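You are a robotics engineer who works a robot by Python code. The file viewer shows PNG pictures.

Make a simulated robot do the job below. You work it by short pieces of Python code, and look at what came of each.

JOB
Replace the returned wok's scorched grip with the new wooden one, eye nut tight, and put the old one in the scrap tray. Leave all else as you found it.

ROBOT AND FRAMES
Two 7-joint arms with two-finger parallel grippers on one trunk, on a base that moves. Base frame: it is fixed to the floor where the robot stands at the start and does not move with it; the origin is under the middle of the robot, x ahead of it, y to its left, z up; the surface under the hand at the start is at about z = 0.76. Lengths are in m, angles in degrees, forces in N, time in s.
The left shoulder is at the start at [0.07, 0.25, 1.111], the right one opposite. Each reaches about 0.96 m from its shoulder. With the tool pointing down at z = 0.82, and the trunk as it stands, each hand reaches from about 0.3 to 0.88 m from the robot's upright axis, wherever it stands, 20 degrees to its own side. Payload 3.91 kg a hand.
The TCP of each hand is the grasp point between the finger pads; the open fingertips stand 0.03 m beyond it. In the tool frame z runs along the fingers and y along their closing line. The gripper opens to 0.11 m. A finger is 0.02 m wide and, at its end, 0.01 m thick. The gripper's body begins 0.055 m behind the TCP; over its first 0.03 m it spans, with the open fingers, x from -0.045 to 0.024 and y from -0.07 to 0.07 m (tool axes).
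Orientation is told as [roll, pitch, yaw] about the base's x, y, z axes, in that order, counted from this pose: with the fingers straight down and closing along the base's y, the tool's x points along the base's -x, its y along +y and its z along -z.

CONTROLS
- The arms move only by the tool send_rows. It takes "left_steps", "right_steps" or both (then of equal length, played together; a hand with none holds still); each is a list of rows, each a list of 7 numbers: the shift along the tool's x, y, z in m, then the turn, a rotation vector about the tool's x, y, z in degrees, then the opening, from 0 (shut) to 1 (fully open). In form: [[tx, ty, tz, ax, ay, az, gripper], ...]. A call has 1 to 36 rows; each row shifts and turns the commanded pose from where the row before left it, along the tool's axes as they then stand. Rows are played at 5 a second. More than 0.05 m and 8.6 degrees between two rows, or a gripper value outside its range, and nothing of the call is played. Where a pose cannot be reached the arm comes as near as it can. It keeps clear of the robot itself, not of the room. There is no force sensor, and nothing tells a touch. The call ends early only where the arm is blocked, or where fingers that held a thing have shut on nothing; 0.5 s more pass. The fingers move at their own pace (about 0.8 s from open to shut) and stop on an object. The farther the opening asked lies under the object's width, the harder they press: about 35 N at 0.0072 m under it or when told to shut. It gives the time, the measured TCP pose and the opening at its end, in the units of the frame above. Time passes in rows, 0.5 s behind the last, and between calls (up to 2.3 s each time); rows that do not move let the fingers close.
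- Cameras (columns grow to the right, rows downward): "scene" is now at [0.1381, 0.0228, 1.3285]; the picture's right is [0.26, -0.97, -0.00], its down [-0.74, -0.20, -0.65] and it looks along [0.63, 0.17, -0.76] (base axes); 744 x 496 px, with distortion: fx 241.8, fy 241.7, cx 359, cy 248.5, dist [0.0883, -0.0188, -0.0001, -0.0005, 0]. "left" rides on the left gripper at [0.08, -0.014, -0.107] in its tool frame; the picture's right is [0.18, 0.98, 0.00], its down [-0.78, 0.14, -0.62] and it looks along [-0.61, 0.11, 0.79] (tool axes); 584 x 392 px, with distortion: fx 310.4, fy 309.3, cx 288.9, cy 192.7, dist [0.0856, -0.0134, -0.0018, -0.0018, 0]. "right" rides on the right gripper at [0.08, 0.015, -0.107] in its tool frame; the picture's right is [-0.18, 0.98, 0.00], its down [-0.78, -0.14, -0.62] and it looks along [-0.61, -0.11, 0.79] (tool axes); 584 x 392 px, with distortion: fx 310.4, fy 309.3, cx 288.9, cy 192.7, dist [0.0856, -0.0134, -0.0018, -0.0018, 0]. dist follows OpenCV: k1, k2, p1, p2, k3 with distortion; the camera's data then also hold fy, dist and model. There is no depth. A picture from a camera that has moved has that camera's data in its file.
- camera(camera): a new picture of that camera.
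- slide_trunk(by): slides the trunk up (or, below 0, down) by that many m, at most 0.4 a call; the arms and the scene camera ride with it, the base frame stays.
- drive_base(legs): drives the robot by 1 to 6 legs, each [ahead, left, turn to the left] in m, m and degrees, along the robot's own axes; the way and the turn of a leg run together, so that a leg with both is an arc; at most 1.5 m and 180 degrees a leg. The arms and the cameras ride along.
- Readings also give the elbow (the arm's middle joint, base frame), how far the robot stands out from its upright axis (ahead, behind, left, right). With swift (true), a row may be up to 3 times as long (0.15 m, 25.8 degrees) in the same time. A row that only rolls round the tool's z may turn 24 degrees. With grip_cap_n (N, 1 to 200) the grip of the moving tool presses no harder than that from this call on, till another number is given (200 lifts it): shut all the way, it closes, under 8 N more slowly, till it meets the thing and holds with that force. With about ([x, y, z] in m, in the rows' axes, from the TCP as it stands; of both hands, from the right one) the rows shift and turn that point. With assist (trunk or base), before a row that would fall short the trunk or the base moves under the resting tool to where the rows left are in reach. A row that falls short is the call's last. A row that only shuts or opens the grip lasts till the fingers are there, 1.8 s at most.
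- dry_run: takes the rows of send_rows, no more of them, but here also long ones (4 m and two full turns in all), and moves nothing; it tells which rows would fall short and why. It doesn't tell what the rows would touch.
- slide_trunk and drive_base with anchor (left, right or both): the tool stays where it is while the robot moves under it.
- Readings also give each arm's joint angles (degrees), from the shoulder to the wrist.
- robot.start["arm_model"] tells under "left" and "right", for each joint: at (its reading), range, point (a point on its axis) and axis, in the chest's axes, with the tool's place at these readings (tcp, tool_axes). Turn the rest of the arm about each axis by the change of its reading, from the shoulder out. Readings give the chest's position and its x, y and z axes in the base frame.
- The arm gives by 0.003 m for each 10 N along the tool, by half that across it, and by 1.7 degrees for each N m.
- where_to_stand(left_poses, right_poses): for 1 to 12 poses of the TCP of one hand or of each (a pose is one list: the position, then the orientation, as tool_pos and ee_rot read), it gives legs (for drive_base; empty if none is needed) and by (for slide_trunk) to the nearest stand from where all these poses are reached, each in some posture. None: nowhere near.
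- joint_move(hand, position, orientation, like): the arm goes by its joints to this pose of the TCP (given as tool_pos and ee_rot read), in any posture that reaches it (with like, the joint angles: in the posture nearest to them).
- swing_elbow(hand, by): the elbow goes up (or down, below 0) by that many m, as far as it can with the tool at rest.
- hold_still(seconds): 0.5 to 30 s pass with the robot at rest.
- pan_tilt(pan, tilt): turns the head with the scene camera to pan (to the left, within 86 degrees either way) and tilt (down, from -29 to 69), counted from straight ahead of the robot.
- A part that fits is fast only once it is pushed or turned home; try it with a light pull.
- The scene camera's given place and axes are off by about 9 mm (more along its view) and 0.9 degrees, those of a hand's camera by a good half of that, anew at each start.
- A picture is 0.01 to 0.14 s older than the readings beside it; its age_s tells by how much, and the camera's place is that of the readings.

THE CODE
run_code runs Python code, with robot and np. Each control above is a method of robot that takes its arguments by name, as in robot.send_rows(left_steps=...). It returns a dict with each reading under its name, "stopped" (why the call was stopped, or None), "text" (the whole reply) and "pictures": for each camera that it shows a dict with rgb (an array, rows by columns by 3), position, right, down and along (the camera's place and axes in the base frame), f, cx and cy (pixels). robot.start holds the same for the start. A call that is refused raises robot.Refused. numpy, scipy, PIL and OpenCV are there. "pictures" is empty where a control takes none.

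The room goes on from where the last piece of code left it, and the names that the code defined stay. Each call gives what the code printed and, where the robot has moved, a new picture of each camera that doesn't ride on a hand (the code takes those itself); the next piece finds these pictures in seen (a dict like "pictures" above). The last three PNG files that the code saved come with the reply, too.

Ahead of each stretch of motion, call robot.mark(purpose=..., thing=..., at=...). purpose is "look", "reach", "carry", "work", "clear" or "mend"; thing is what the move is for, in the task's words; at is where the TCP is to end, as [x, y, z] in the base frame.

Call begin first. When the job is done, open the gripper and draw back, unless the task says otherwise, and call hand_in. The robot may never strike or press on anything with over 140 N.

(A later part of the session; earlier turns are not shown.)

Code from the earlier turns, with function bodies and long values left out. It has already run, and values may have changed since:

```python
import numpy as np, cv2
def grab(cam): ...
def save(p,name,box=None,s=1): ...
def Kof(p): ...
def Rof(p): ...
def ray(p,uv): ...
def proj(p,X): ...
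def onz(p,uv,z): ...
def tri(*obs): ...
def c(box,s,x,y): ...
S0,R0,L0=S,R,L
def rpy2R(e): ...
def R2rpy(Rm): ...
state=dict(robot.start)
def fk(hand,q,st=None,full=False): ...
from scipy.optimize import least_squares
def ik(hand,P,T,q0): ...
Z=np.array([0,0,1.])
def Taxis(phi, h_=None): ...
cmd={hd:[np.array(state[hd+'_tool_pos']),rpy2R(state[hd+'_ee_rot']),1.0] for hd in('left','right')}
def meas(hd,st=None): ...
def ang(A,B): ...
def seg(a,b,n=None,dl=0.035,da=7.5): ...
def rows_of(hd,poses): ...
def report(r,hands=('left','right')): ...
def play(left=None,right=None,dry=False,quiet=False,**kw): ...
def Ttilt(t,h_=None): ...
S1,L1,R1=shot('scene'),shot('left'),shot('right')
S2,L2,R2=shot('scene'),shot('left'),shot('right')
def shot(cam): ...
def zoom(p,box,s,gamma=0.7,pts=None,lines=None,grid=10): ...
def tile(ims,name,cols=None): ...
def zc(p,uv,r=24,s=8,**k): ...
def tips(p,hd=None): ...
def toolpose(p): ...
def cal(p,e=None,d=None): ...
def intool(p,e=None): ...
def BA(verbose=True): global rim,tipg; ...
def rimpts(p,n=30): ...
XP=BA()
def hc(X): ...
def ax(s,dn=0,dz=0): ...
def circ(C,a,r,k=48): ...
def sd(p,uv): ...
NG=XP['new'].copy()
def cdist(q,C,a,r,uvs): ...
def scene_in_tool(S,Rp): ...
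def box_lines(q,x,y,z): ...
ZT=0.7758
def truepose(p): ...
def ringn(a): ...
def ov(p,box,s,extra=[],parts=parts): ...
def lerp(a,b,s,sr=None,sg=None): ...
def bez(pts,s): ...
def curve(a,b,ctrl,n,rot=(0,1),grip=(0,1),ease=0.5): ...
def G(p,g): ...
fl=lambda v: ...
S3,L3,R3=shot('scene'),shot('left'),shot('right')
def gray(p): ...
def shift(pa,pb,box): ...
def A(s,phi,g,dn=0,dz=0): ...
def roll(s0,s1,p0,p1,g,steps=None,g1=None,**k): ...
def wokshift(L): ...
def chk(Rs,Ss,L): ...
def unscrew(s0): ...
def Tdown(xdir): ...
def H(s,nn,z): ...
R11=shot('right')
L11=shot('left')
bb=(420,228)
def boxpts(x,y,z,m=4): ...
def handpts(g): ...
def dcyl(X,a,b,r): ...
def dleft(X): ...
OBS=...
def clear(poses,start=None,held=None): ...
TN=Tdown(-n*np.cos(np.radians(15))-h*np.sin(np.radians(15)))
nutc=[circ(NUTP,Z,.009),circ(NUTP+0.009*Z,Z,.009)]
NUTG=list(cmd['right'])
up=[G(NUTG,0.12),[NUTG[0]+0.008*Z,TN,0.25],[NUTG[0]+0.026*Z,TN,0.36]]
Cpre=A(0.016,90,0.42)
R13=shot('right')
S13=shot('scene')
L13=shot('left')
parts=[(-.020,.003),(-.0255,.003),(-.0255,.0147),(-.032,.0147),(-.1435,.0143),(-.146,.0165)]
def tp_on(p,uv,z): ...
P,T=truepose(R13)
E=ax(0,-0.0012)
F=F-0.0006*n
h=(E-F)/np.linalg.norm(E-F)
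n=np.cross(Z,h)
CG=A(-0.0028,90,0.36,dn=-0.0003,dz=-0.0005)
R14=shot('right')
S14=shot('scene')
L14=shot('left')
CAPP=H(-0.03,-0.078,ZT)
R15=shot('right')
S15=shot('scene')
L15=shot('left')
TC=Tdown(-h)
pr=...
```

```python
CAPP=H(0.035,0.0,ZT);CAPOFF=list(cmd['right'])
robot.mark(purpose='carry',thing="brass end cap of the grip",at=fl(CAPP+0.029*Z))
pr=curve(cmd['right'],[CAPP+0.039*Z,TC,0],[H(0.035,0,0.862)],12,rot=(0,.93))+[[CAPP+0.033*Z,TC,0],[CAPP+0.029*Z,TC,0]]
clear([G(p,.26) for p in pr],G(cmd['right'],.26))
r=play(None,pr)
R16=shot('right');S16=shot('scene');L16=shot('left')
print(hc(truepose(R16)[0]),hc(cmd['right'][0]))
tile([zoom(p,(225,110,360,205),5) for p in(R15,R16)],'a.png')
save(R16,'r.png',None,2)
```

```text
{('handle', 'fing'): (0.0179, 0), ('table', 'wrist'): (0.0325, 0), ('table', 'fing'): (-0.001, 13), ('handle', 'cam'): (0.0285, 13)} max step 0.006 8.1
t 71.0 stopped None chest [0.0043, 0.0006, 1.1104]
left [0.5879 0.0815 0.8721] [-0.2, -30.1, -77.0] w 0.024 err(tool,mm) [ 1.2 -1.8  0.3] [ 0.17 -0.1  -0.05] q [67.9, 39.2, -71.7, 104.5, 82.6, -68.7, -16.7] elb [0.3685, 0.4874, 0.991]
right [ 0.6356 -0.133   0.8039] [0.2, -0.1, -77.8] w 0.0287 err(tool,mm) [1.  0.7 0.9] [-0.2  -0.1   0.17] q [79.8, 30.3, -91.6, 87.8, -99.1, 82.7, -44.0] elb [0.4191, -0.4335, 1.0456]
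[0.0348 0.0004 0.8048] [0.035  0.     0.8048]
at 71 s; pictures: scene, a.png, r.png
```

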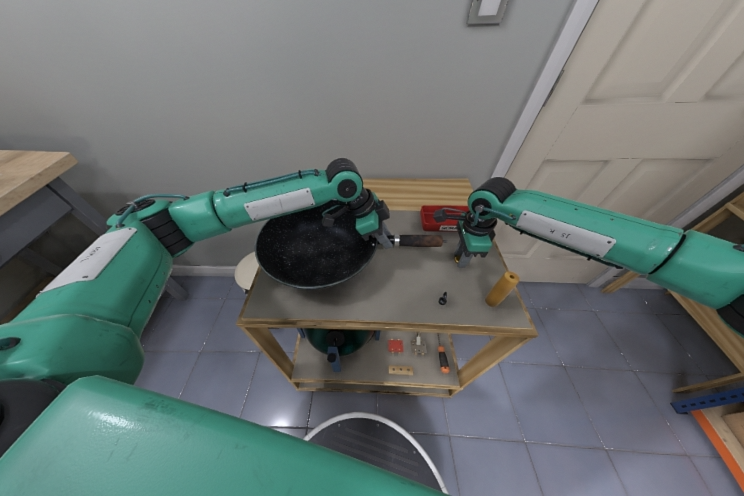

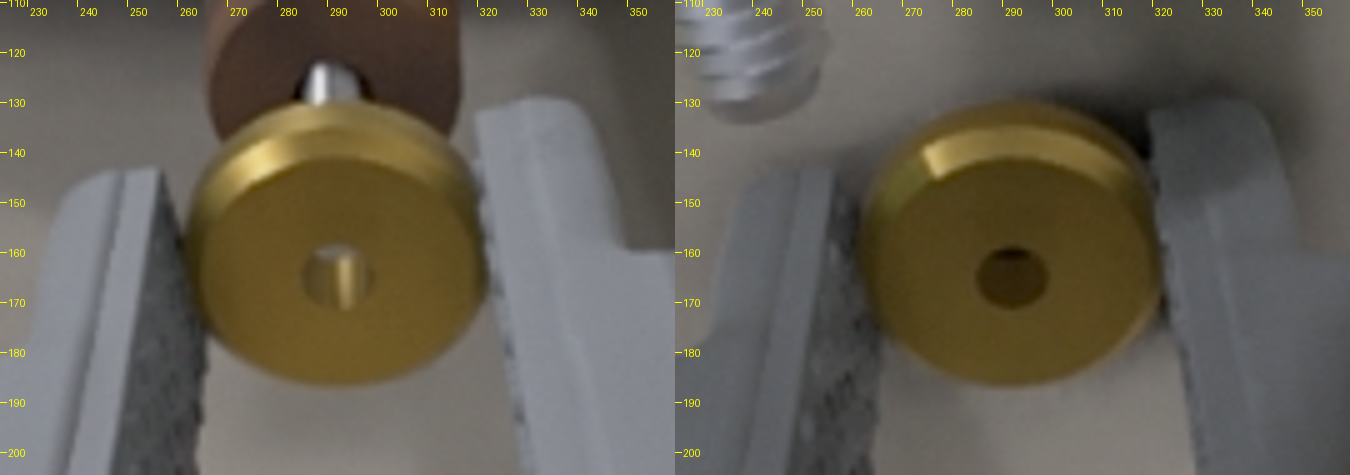

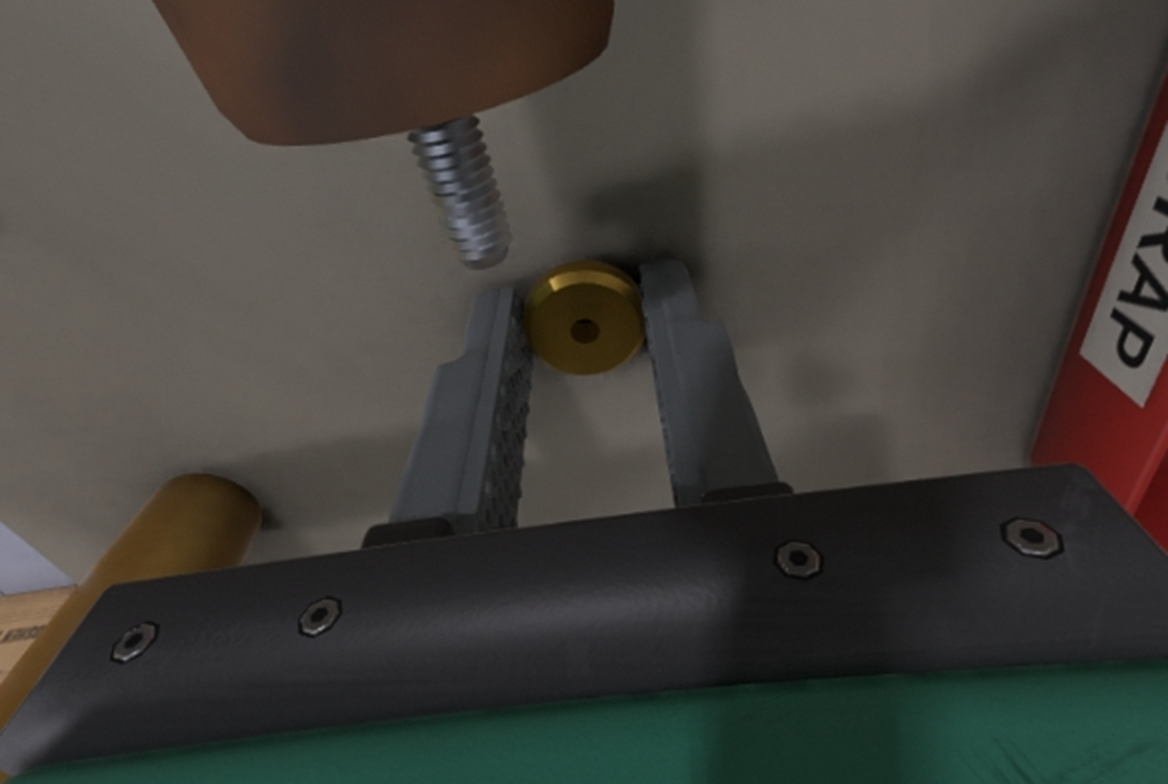

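```python
u=[c((0,0),2,*q) for q in[(175,479),(205,474),(240,487),(261,515)]]
r=least_squares(lambda v:cdist(cal(R16),np.r_[NG[:2],v[0]],Z,0.014,u),[.77],diff_step=1e-3);print('table',r.x,r.fun.round(1))
print('rod tip',hc(onz(cal(R16),c((0,0),2,487,256),E[2])))
print('label',proj(cal(R16),[XP['TR'],XP['BR']])*2+1)
# tray corners: top outer corners
trc={'FL':[(R2,c((0,0),2,899,304)),(S0,c((230,160),4,772,252)),(L1,c((0,0),2,478,400)),(L3,c((0,0),2,770,401))],
'BL':[(R2,c((0,0),2,1108,270)),(S0,c((230,160),4,768,184)),(L1,c((0,0),2,549,452)),(L3,c((0,0),2,937,427))],
'BR':[(S0,c((230,160),4,968,186)),(L1,c((0,0),2,440,504)),(L3,c((0,0),2,784,491))],
'FR':[(S0,c((230,160),4,1002,256)),(L1,c((0,0),2,361,468)),(R0,c((0,0),2,641,497))]}
for k,v in trc.items():
    X,e=tri(*[(cal(p),uv) for p,uv in v]);print(k,X,hc(X),e)
print('floor corner',tri((cal(R2),c((0,0),2,1080,328)),(cal(S0),c((230,160),4,776,214))))
print('floor corner',tri((cal(L3),c((0,0),2,783,454)),(cal(S0),c((230,160),4,950,217)),(cal(L1),c((0,0),2,446,477))))
```

```text
table [0.7745] [ 1.1 -0.4 -0.  -0.7]
rod tip [-0.0202  0.001   0.8553]
label [[1142.1223  416.3725]
 [1074.3774  363.8299]]
FL [ 0.7312 -0.0198  0.8074] [-0.056   0.1183  0.8074] [0.0025, 0.0026, 0.0034, 0.0053]
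BL [ 0.8122 -0.0071  0.8091] [-0.0511  0.2002  0.8091] [0.0008, 0.0013, 0.0004, 0.0007]
BR [ 0.846  -0.1612  0.809 ] [0.1066 0.2002 0.809 ] [0.0009, 0.0009, 0.0001]
FR [ 0.7678 -0.1845  0.8081] [0.1126 0.1188 0.8081] [0.0011, 0.0021, 0.0012]
floor corner (array([ 0.8058, -0.0178,  0.785 ]), [0.0007, 0.0007])
floor corner (array([ 0.8406, -0.1563,  0.7823]), [0.0018, 0.0012, 0.0008])
at 71 s; pictures: none, as the robot has not moved
```

```python
print('board foot',[hc(onz(cal(R2),c((0,0),2,*q),ZT)) for q in[(835,93),(1050,272)]],[hc(onz(cal(L0),c((0,0),2,*q),ZT)) for q in[(715,343),(60,368)]],hc(onz(cal(S0),c((230,160),4,760,205),ZT)))
print('board top',hc(tri((cal(R2),c((0,0),2,1030,47)),(cal(L0),c((0,0),2,714,514)),(cal(S0),c((230,160),4,247,69)))[0]))
CAPG=list(cmd['right'])
OBS['cap']=lambda X:dcyl(X,CAPP,CAPP+.007*Z,.0145)
TO=Ttilt(-30);OG=[ax(-0.086,0.0005,-0.001)-0.02*TO[:,2],TO,0.5]
Opre=[OG[0]-0.035*TO[:,2],TO,0.5]
pr=[G(CAPG,0.34)]+curve(G(CAPG,.34),Opre,[CAPG[0]+0.11*Z,Opre[0]-0.04*TO[:,2]],8,rot=(0.1,.9),grip=(0,.5))
clear(pr[1:],pr[0])
robot.mark(purpose='reach',thing="scorched grip",at=fl(OG[0]))
r=play(None,pr)
R17=shot('right');S17=shot('scene')
ov(R17,(150,0,450,290),3,parts=[(-.02,.003),(-.032,.014),(-.088,.0158),(-.1435,.014),(-.146,.0165)]).save('a.png')
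```

```text
board foot [array([-0.4865,  0.2125,  0.7758]), array([-0.1058,  0.2148,  0.7758])] [array([-0.5263,  0.2111,  0.7758]), array([-0.0448,  0.2154,  0.7758])] [-0.0513  0.2124  0.7758]
board top [-0.5478  0.4211  0.7601]
{('table', 'fing'): (0.0075, 0), ('cap', 'fing'): (0.0051, 0), ('handle', 'body'): (0.0348, 0), ('handle', 'fing'): (0.0152, 7)} max step 0.031 4.7
t 73.6 stopped None chest [0.0045, -0.0011, 1.1101]
left [0.5879 0.0815 0.8721] [-0.2, -30.2, -77.0] w 0.024 err(tool,mm) [ 1.2 -1.8  0.3] [ 0.17 -0.2  -0.05] q [67.8, 39.2, -71.8, 104.5, 82.6, -68.6, -16.7] elb [0.3685, 0.4874, 0.991]
right [ 0.6155 -0.041   0.9023] [0.2, 30.1, -77.6] w 0.0544 err(tool,mm) [1.6 0.3 0.5] [-0.19  0.1  -0.02] q [77.0, 30.4, -77.4, 89.9, -80.1, 74.3, -46.6] elb [0.4186, -0.4336, 1.0363]
at 74 s; pictures: scene, a.png
```

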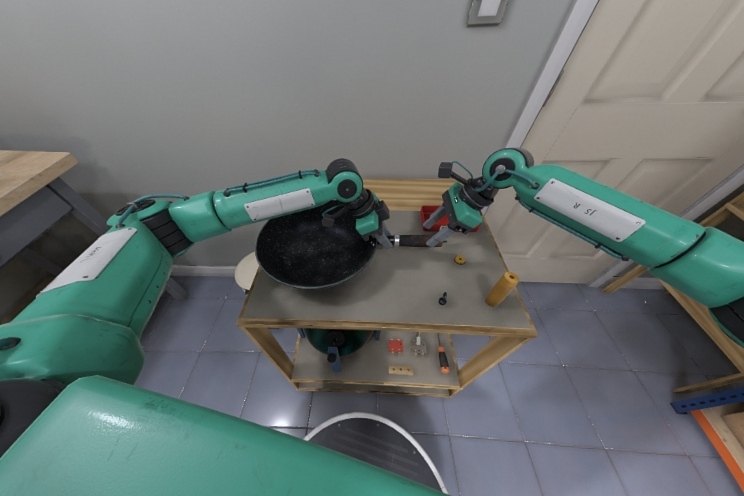

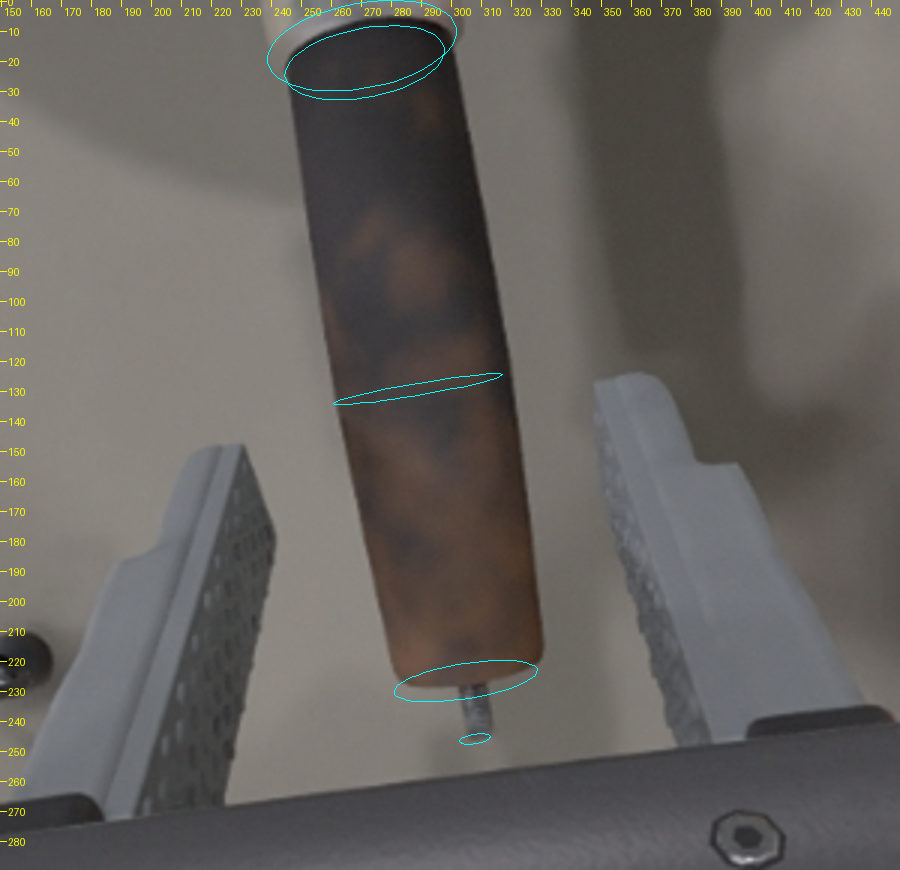

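```python
OG=[ax(-0.087,0.0007,-0.001)-0.02*TO[:,2],TO,0.42]
r=play(None,curve(cmd['right'],OG,[],3)+[G(OG,0)],quiet=True);print(state['right_width'],r['stopped'])
robot.mark(purpose='work',thing="scorched grip",at=fl(OG[0]+0.14*h))
O=lambda d,dz=0.0008:[OG[0]+d*h+dz*Z,TO,0]
r=play(None,[O(0.003,0.0003),O(0.010),O(0.022)])
R18=shot('right');S18=shot('scene');L18=shot('left');wokshift(L18)
zoom(S18,(370,215,480,265),10).save('b.png')
tile([zoom(R18,(200,0,400,290),3),zoom(L18,(220,150,330,275),6)],'a.png')
```

```text
0.0314 None
t 76.3 stopped None chest [0.0045, -0.0013, 1.1101]
left [0.5879 0.0815 0.8721] [-0.2, -30.2, -77.0] w 0.024 err(tool,mm) [ 1.2 -1.8  0.3] [ 0.17 -0.2  -0.05] q [67.8, 39.2, -71.8, 104.5, 82.6, -68.6, -16.8] elb [0.3685, 0.4874, 0.991]
right [ 0.6168 -0.0451  0.8718] [0.1, 30.1, -77.6] w 0.0314 err(tool,mm) [0.4 0.5 1. ] [-0.09  0.1  -0.02] q [74.6, 30.5, -78.2, 89.0, -81.5, 72.6, -48.4] elb [0.4132, -0.4342, 1.0198]
wok in left cam [-0.58  0.08] [-0.03  0.71] [-0.89 -0.36] tray [ 0.3  -0.06]
at 76 s; pictures: scene, b.png, a.png
```

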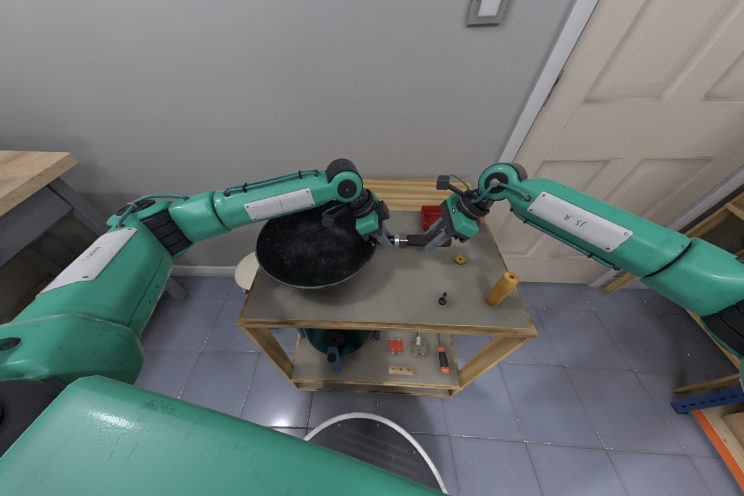

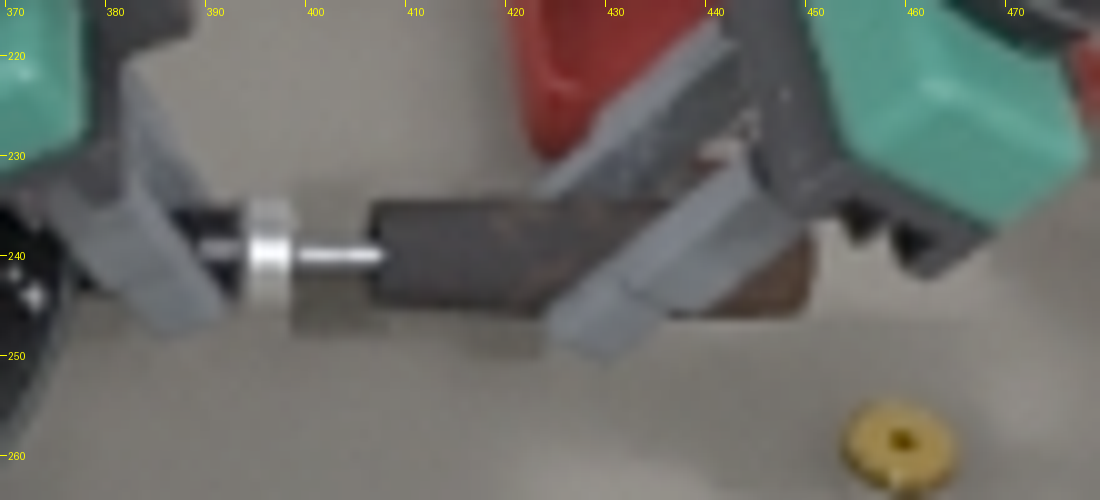

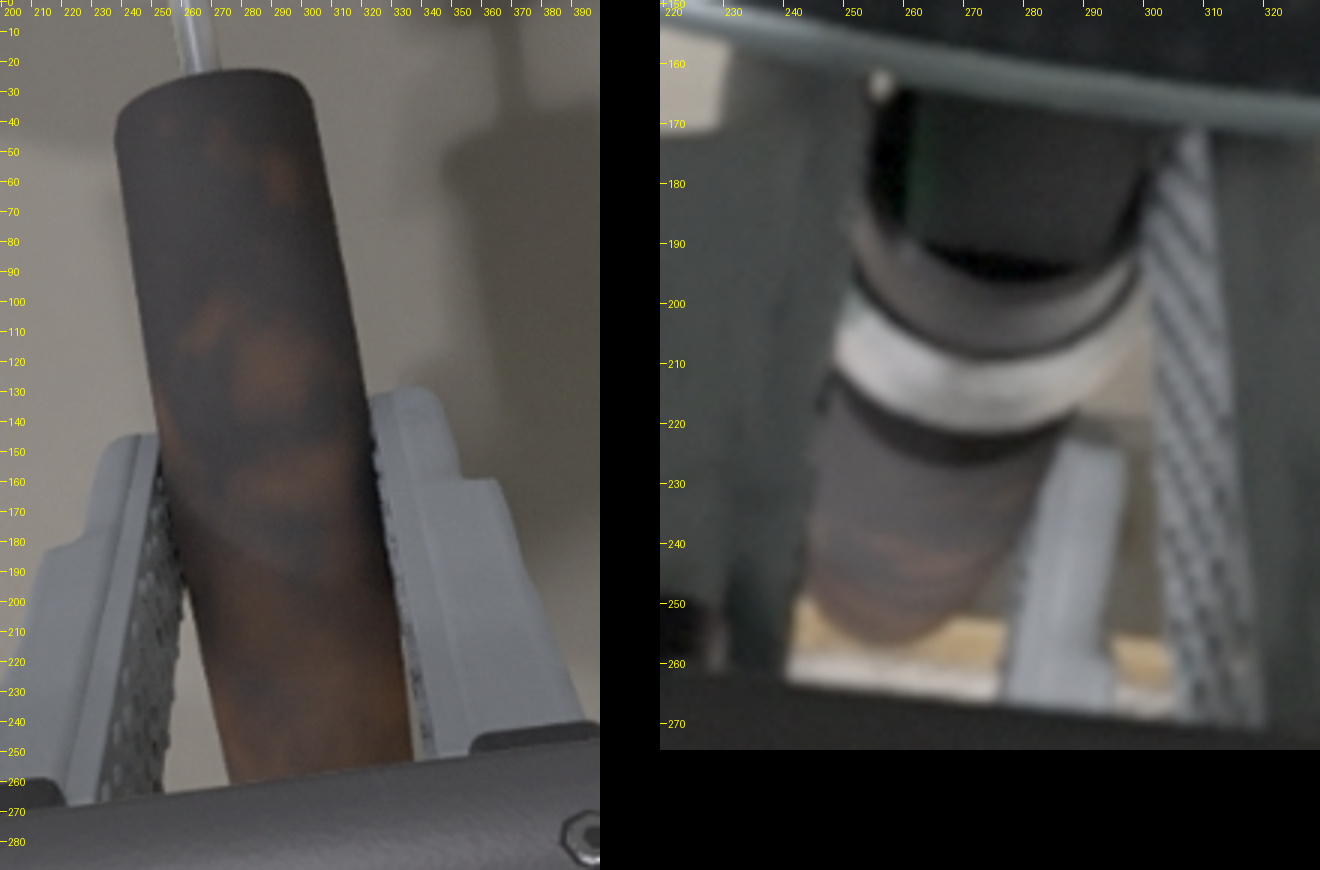

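```python
r=play(None,[O(d) for d in(0.036,0.058,0.082,0.106,0.126,0.138)],quiet=True)
R19=shot('right');S19=shot('scene');L19=shot('left');wokshift(L19);report(r,['right'])
zoom(S19,(370,215,510,265),9).save('b.png')
tile([zoom(R19,(200,0,400,290),3),zoom(L19,(230,195,300,275),10)],'a.png')
if not r['stopped'] and state['right_width']>0.029 and np.linalg.norm(meas('right')[0]-cmd['right'][0])<0.003 and np.abs(shift(R18,R19,(235,15,330,130))).max()<4:
    TP=[H(0.031,0.158,0.7955)-0.02*TO[:,2],TO,0]
    robot.mark(purpose='carry',thing="scorched grip",at=fl(TP[0]))
    pr=curve(cmd['right'],[TP[0]+0.006*Z,TO,0],[cmd['right'][0]+0.06*n+0.012*Z,TP[0]+0.08*Z+0.005*n,TP[0]+0.06*Z],9)+[TP]
    print([hc(p[0]+0.02*TO[:,2]).round(3).tolist() for p in pr])
    r=play(None,pr)
    R20=shot('right');S20=shot('scene');save(R20,'r.png',None,2)
```

```text
wok in left cam [-0.57  0.1 ] [-0.16  0.77] [-0.33 -0.45] tray [-0.25  0.02]
t 77.9 stopped None chest [0.0045, -0.0016, 1.1101]
right [ 0.6399 -0.1589  0.8754] [0.2, 30.1, -77.6] w 0.0314 err(tool,mm) [ 2.1 -1.3 -2.2] [-0.19  0.1  -0.02] q [73.4, 40.4, -75.2, 86.3, -77.0, 77.2, -60.7] elb [0.3758, -0.4909, 1.0243]
at 78 s; pictures: scene, b.png, a.png
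```

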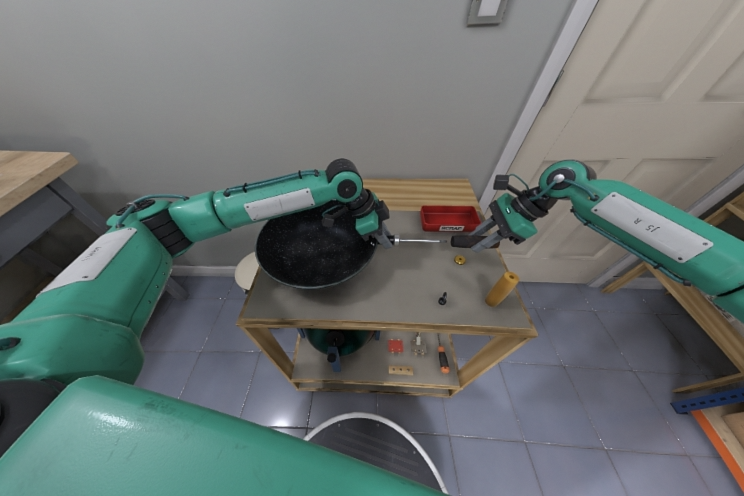

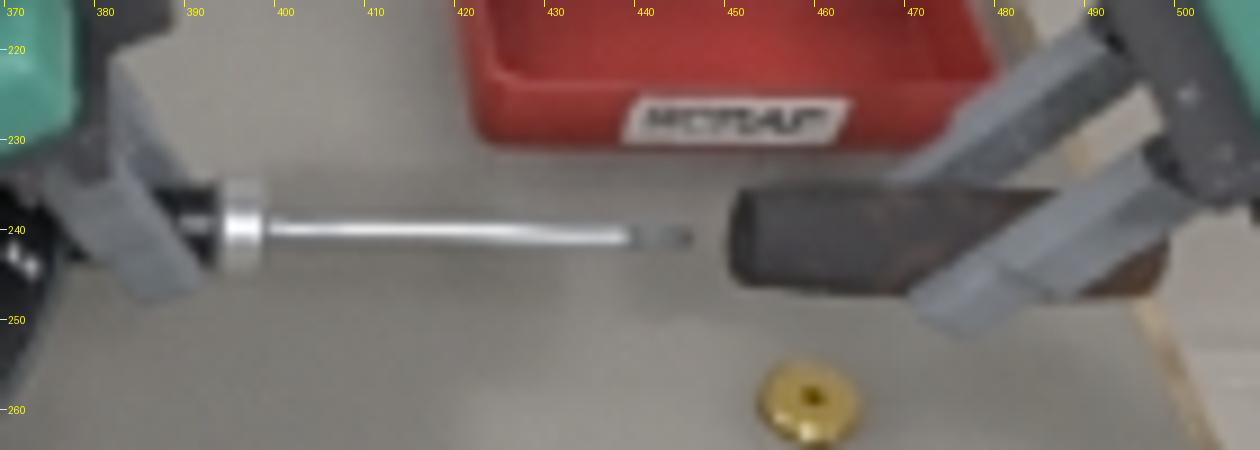

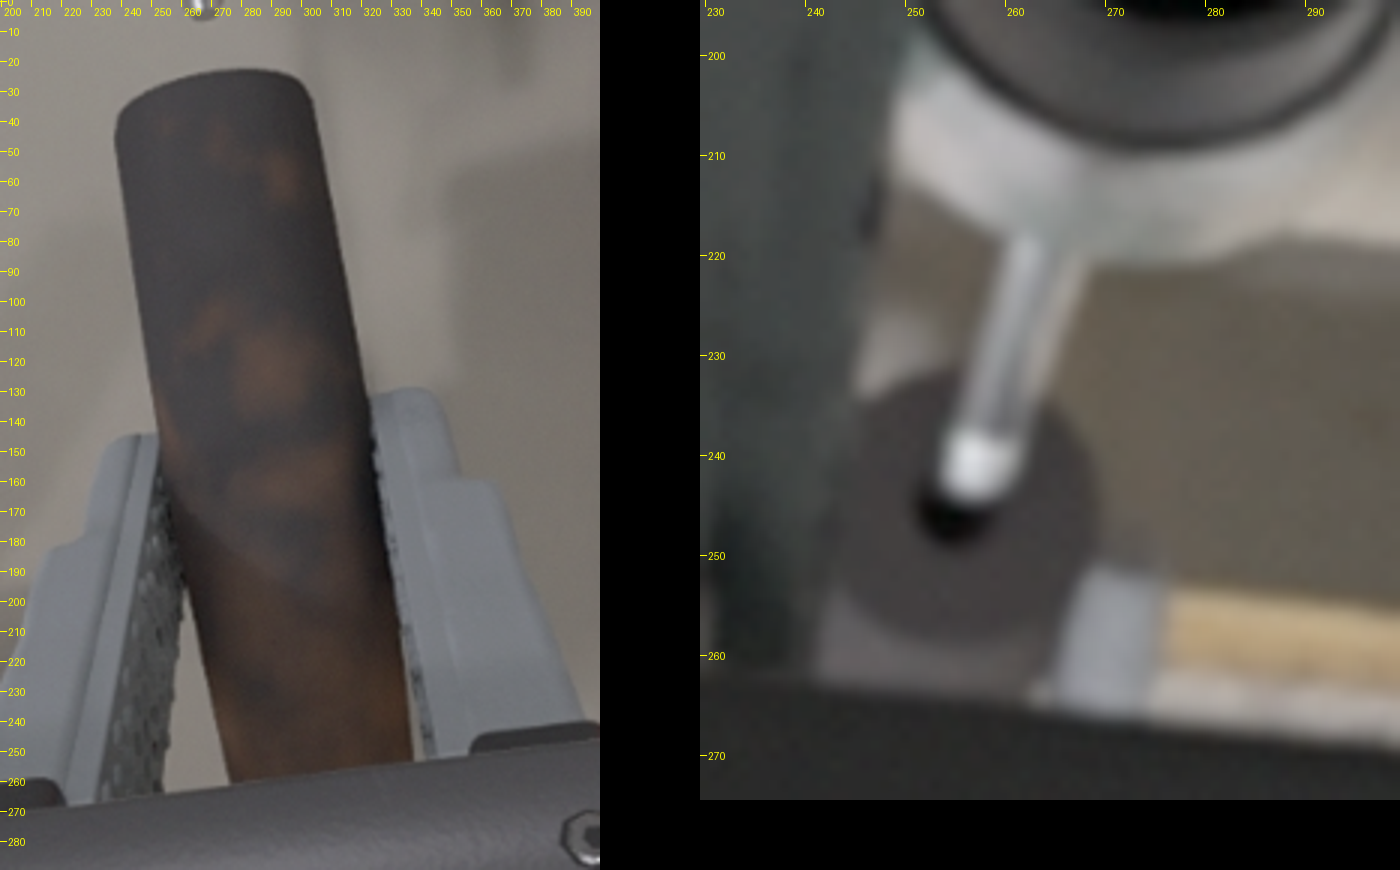

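```python
print(hc(truepose(R19)[0]),hc(cmd['right'][0]),hc(fk('right',state['right_joint angles'])[0]),hc(fk('right',R18['st']['right_joint angles'],R18['st'])[0])-hc(R18['cmd'][0]))
TP=[H(0.031,0.158,0.7955)-0.02*TO[:,2],TO,0]
robot.mark(purpose='carry',thing="scorched grip",at=fl(TP[0]))
pr=curve(cmd['right'],[TP[0]+0.005*Z,TO,0],[cmd['right'][0]+0.08*n+0.008*Z,TP[0]+0.08*Z+0.005*n,TP[0]+0.06*Z],9)+[TP]
print([hc(p[0]+0.02*TO[:,2]).round(3).tolist() for p in pr])
r=play(None,pr)
R20=shot('right');S20=shot('scene');L20=shot('left');save(R20,'r.png',None,2)
zoom(S20,(410,180,510,245),10).save('b.png')
```

```text
[ 0.0607 -0.0004  0.8754] [0.061  0.0007 0.8724] [ 0.0611 -0.005   0.8745] [-0.0004 -0.004   0.0009]
[[0.05, 0.024, 0.858], [0.048, 0.055, 0.861], [0.044, 0.089, 0.863], [0.039, 0.119, 0.863], [0.035, 0.14, 0.858], [0.033, 0.152, 0.848], [0.031, 0.157, 0.833], [0.031, 0.158, 0.815], [0.031, 0.158, 0.8], [0.031, 0.158, 0.796]]
t 80.8 stopped None chest [0.0058, -0.0011, 1.11]
left [0.5877 0.0813 0.8722] [-0.2, -30.1, -77.0] w 0.024 err(tool,mm) [ 1.  -2.   0.3] [ 0.17 -0.1  -0.05] q [67.9, 39.2, -71.8, 104.6, 82.6, -68.7, -16.6] elb [0.3699, 0.4858, 0.9954]
right [ 0.7914 -0.106   0.8143] [0.1, 30.0, -77.5] w 0.0314 err(tool,mm) [ 0.7  0.7 -1.3] [-0.04  0.   -0.11] q [76.5, 11.7, -76.7, 33.6, -76.1, 80.7, -85.3] elb [0.4536, -0.3112, 1.0224]
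at 81 s; pictures: scene, r.png, b.png
```

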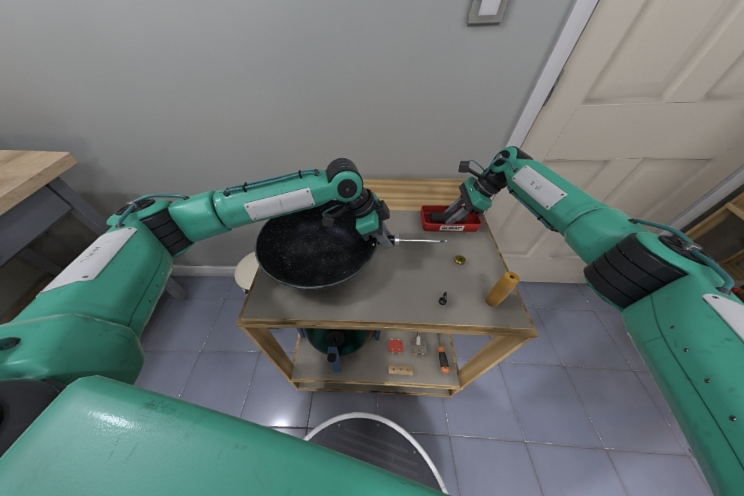

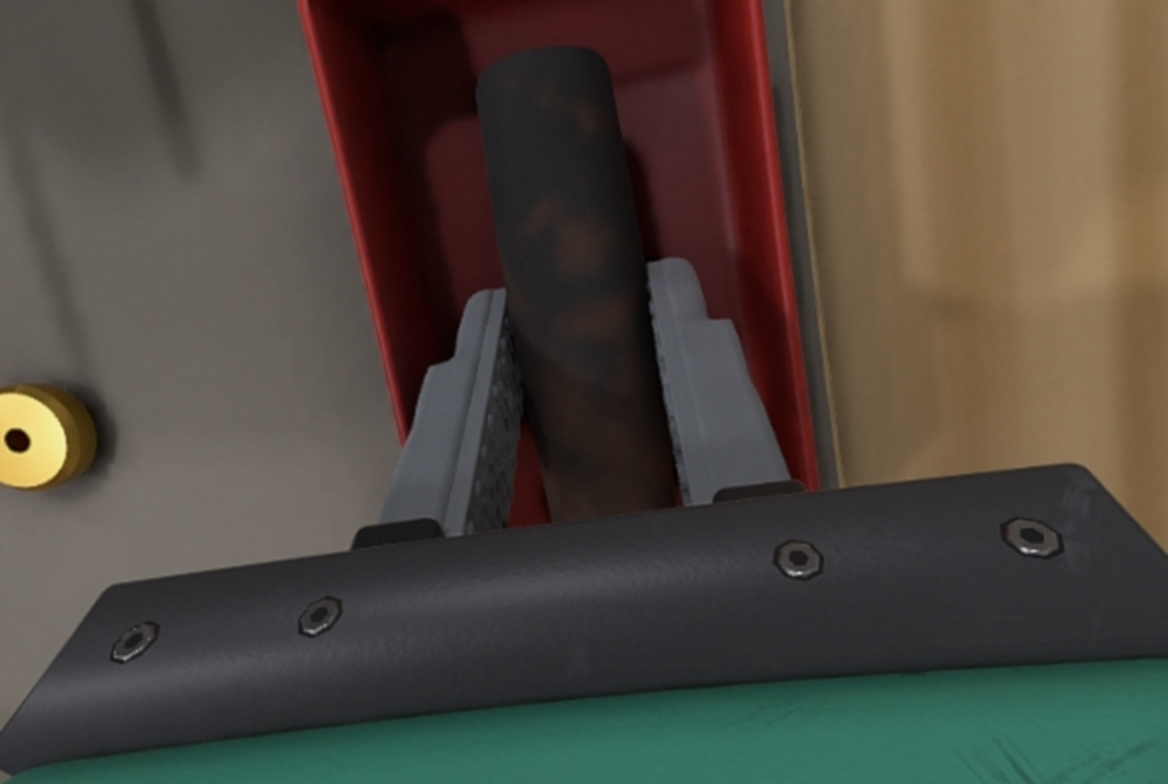

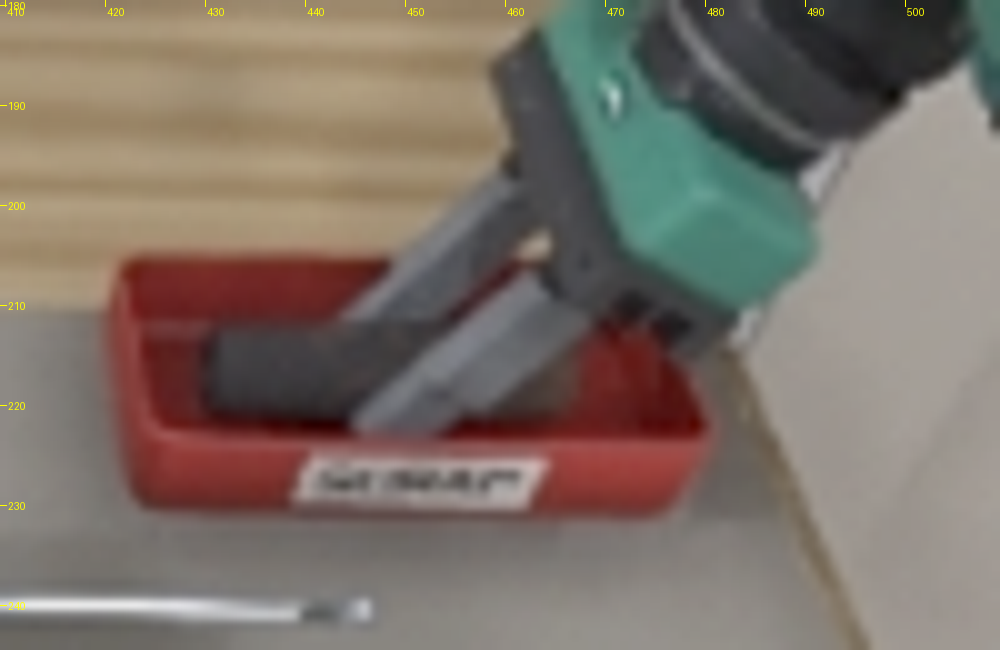

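```python
robot.mark(purpose='reach',thing="new wooden grip",at=fl(NG-0.034*Z))
Npre=[NG+0.045*Z,TC,0.5]
a=[TP[0]+0.012*Z,TO,0.39]
pr=[G(TP,0.39),a]+curve(a,Npre,[TP[0]+0.13*Z,Npre[0]+0.04*Z+0.04*n],12,rot=(0.1,.9),grip=(0.3,.8),ease=0.25)
clear(pr[1:],pr[0]);print([hc(p[0]+0.03*p[1][:,2]).round(3).tolist() for p in pr])
r=play(None,pr)
R21=shot('right');S21=shot('scene');L21=shot('left')
ov(R21,(200,60,380,220),6,[circ(NG,Z,.014),circ(NG,Z,.0043),circ(np.r_[NG[:2],ZT],Z,.014)],[]).save('a.png')
zoom(S21,(410,180,510,245),10).save('b.png')
```

```text
{('table', 'fing'): (0.01, 0), ('new', 'fing'): (0.019, 12)} max step 0.038 3.1
[[0.026, 0.158, 0.787], [0.026, 0.158, 0.799], [0.027, 0.155, 0.821], [0.029, 0.144, 0.843], [0.034, 0.126, 0.864], [0.04, 0.1, 0.882], [0.047, 0.067, 0.897], [0.054, 0.031, 0.907], [0.062, -0.006, 0.914], [0.068, -0.041, 0.917], [0.074, -0.072, 0.916], [0.079, -0.097, 0.913], [0.082, -0.115, 0.907], [0.083, -0.126, 0.899]]
t 85.0 stopped None chest [0.0031, -0.0002, 1.111]
left [0.5878 0.0814 0.8721] [-0.2, -30.2, -77.0] w 0.024 err(tool,mm) [ 1.2 -1.9  0.4] [ 0.17 -0.2  -0.05] q [68.1, 39.3, -72.2, 104.4, 82.8, -68.3, -16.8] elb [0.3724, 0.4873, 0.9969]
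right [ 0.5236 -0.2067  0.929 ] [0.0, 0.0, -77.6] w 0.0536 err(tool,mm) [0.8 1.2 0.4] [-0.   -0.   -0.03] q [88.1, 48.5, -86.1, 114.6, -90.4, 92.7, -36.3] elb [0.3489, -0.5364, 1.1046]
at 85 s; pictures: scene, a.png, b.png
```

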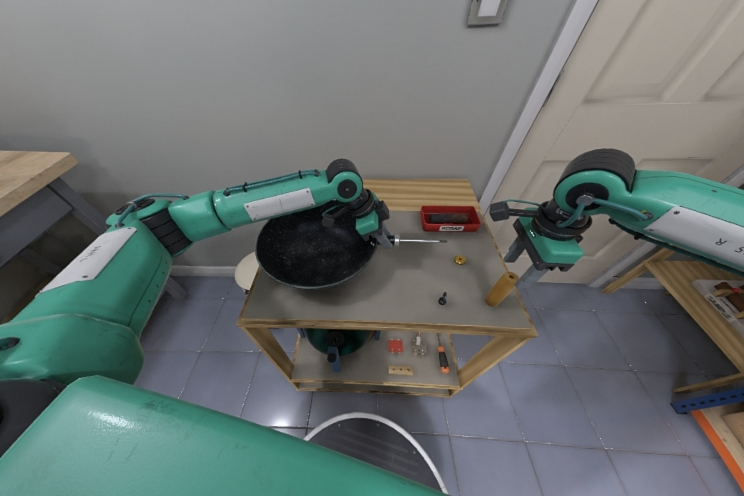

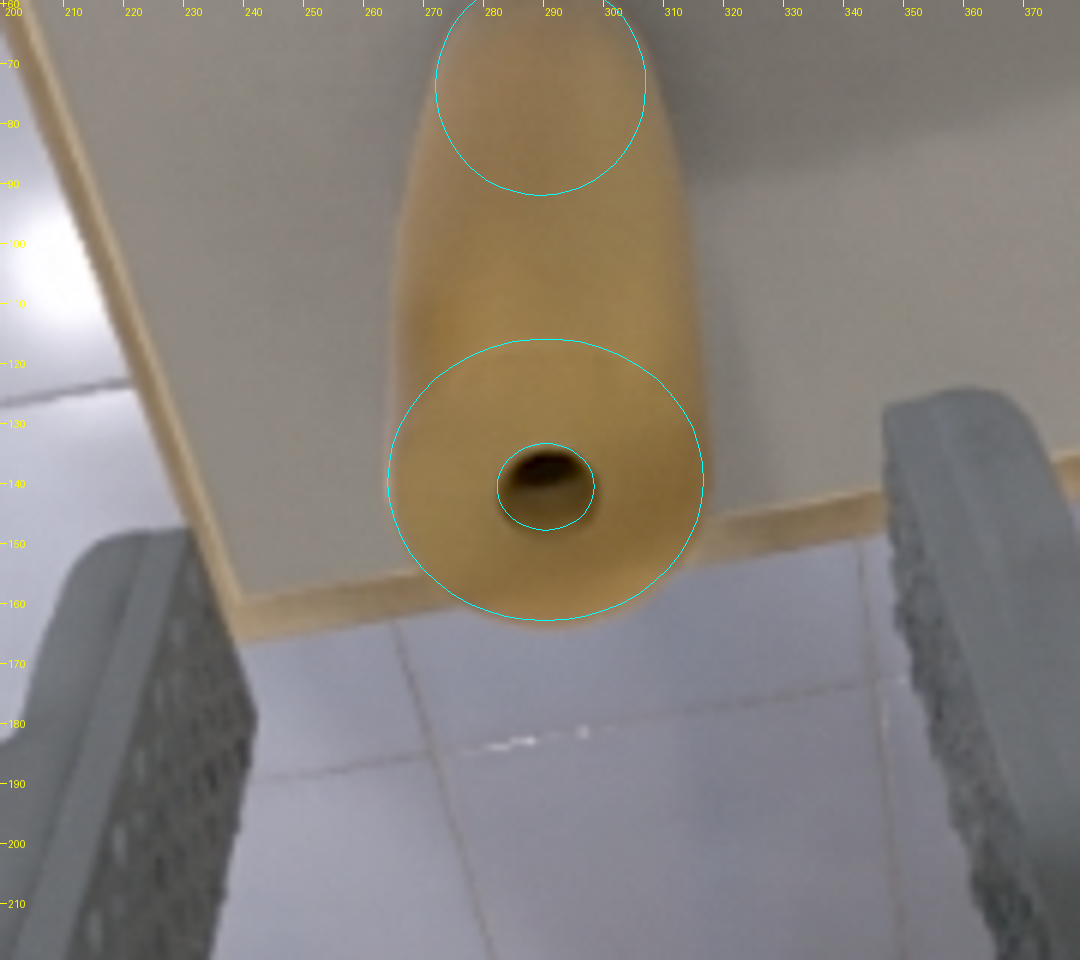

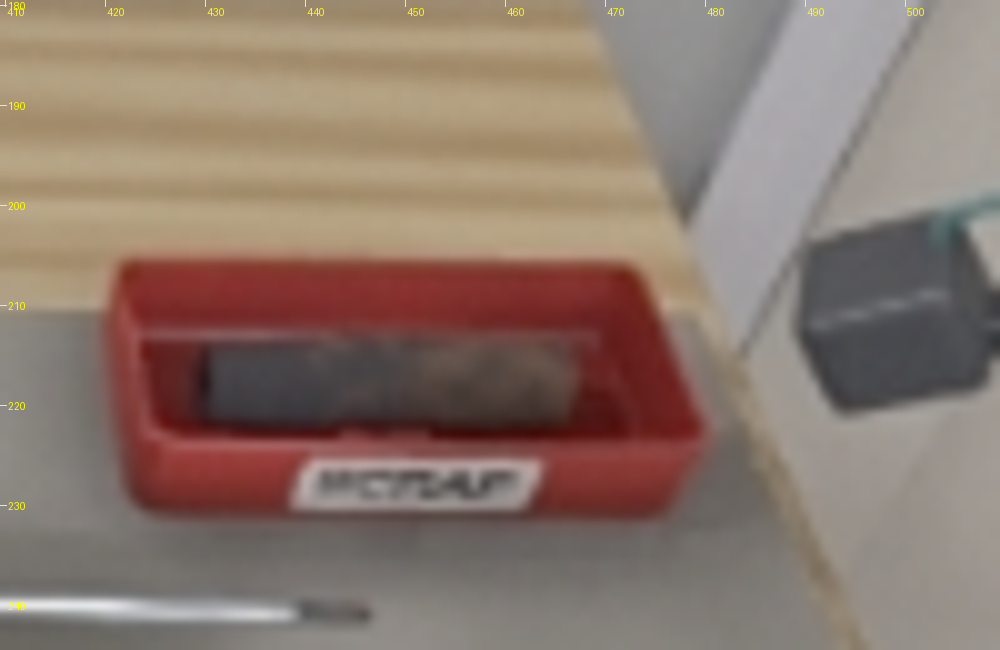

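```python
d=tp_on(R21,(291.2,141.6),0.0445);print(d)
NGG=[cmd['right'][0]+TC@np.array([d[0],d[1],0.0785]),TC,0.42]
r=play(None,curve(cmd['right'],NGG,[],5)+[G(NGG,0)])
R22=shot('right');S22=shot('scene')
def ovt(p,box,s,cs):
    q=intool(p);return zoom(p,box,s,lines=[proj(q,circ(np.array(C,float),Z,r_)) for C,r_ in cs])
ovt(R22,(200,50,380,290),4,[((0,0,-.034),.014),((0,0,.0755),.014),((0,0,.02),.016)]).save('a.png')
OBS.pop('new');OBS['handle']=lambda X:np.minimum(dcyl(X,ax(-.2),ax(-.145),.0165),dcyl(X,ax(-.2),ax(-.0205),.003))
gp=np.concatenate([circ(np.array([0,0,z_]),Z,.015,9) for z_ in(.03,.055,.076)])
Ipre=A(0.066,90,0,dn=0.0005)
pr=curve(cmd['right'],Ipre,[cmd['right'][0]+0.05*Z,ax(0.09,0,0.02)],13,rot=(0.06,.96),ease=0.3)
clear([G(p,.29) for p in pr],G(cmd['right'],.29),held=gp);r=play(None,pr+[A(-0.07,90,0)],dry=True)
```

```text
[-0.0009 -0.0002  0.0445]
t 86.9 stopped None chest [0.0031, -0.0002, 1.111]
left [0.5878 0.0814 0.8721] [-0.2, -30.1, -77.0] w 0.024 err(tool,mm) [ 1.2 -1.9  0.4] [ 0.17 -0.1  -0.05] q [68.1, 39.3, -72.2, 104.4, 82.8, -68.3, -16.8] elb [0.3724, 0.4873, 0.9969]
right [ 0.523  -0.2079  0.8501] [0.1, 0.2, -77.6] w 0.032 err(tool,mm) [0.7 0.5 0.8] [-0.1   0.2  -0.03] q [80.9, 48.4, -89.5, 113.7, -98.4, 86.3, -36.9] elb [0.3481, -0.534, 1.0666]
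{('table', 'held'): (0.0017, 0), ('handle', 'held'): (0.0156, 12), ('table', 'wrist'): (0.0245, 12), ('table', 'body'): (0.0345, 12)} max step 0.017 7.7
every row is in reach
at 87 s; pictures: scene, a.png
```

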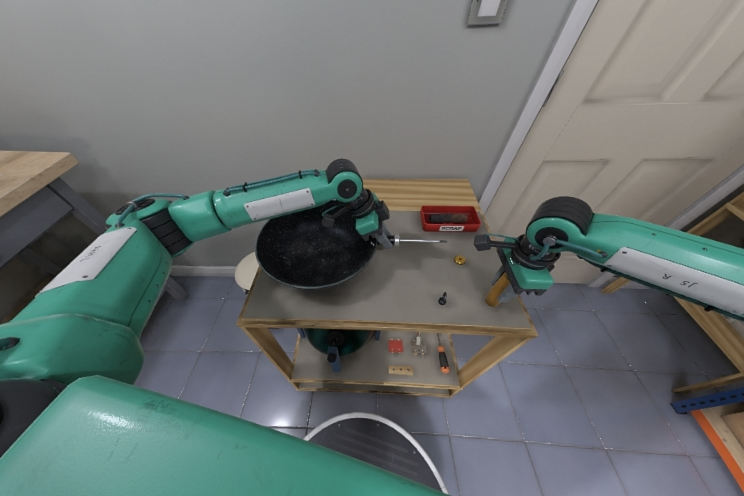

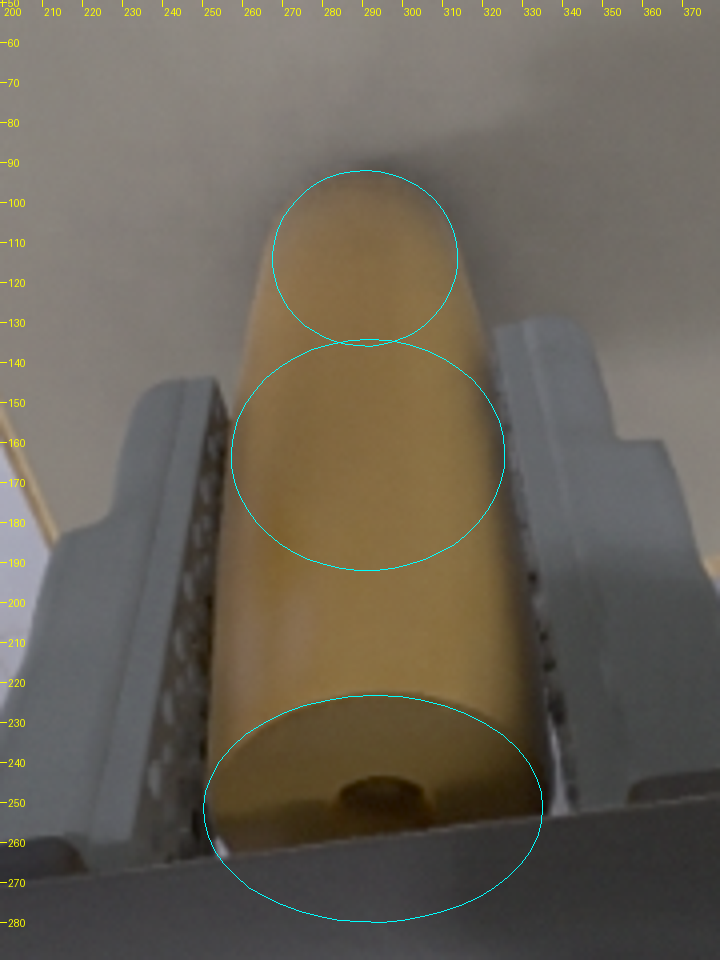

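```python
robot.mark(purpose='carry',thing="new wooden grip",at=fl(ax(-0.07)))
a=[cmd['right'][0]+0.008*Z,TC,0]
pr=[a]+curve(a,Ipre,[a[0]+0.045*Z,ax(0.09,0,0.02)],12,rot=(0.0,.96),ease=0.3)
r=play(None,pr)
R23=shot('right');S23=shot('scene');L23=shot('left')
tile([ovt(R23,(240,20,350,270),4,[((0,0,-.034),.014),((0,0,.0755),.014),((0,0,.0865),.003),((0,0,.211),.003)]),zoom(L23,(230,195,290,275),12)],'a.png')
zoom(S23,(385,220,510,260),10).save('b.png')
```

```text
t 90.1 stopped None chest [0.0039, -0.0015, 1.1105]
left [0.5885 0.0797 0.8719] [-0.1, -30.1, -77.2] w 0.024 err(tool,mm) [-0.3 -1.6  1.4] [ 0.17 -0.1   0.13] q [68.2, 39.2, -72.2, 104.5, 82.8, -68.3, -16.7] elb [0.3712, 0.4888, 0.9991]
right [ 0.6436 -0.1642  0.8548] [97.9, 89.9, 20.2] w 0.0315 err(tool,mm) [-0.5  1.3 -0.2] [-0.07  0.01 -0.1 ] q [52.2, 37.0, -60.2, 66.2, -27.4, 79.1, -98.0] elb [0.3392, -0.4757, 0.9182]
at 90 s; pictures: scene, a.png, b.png
```

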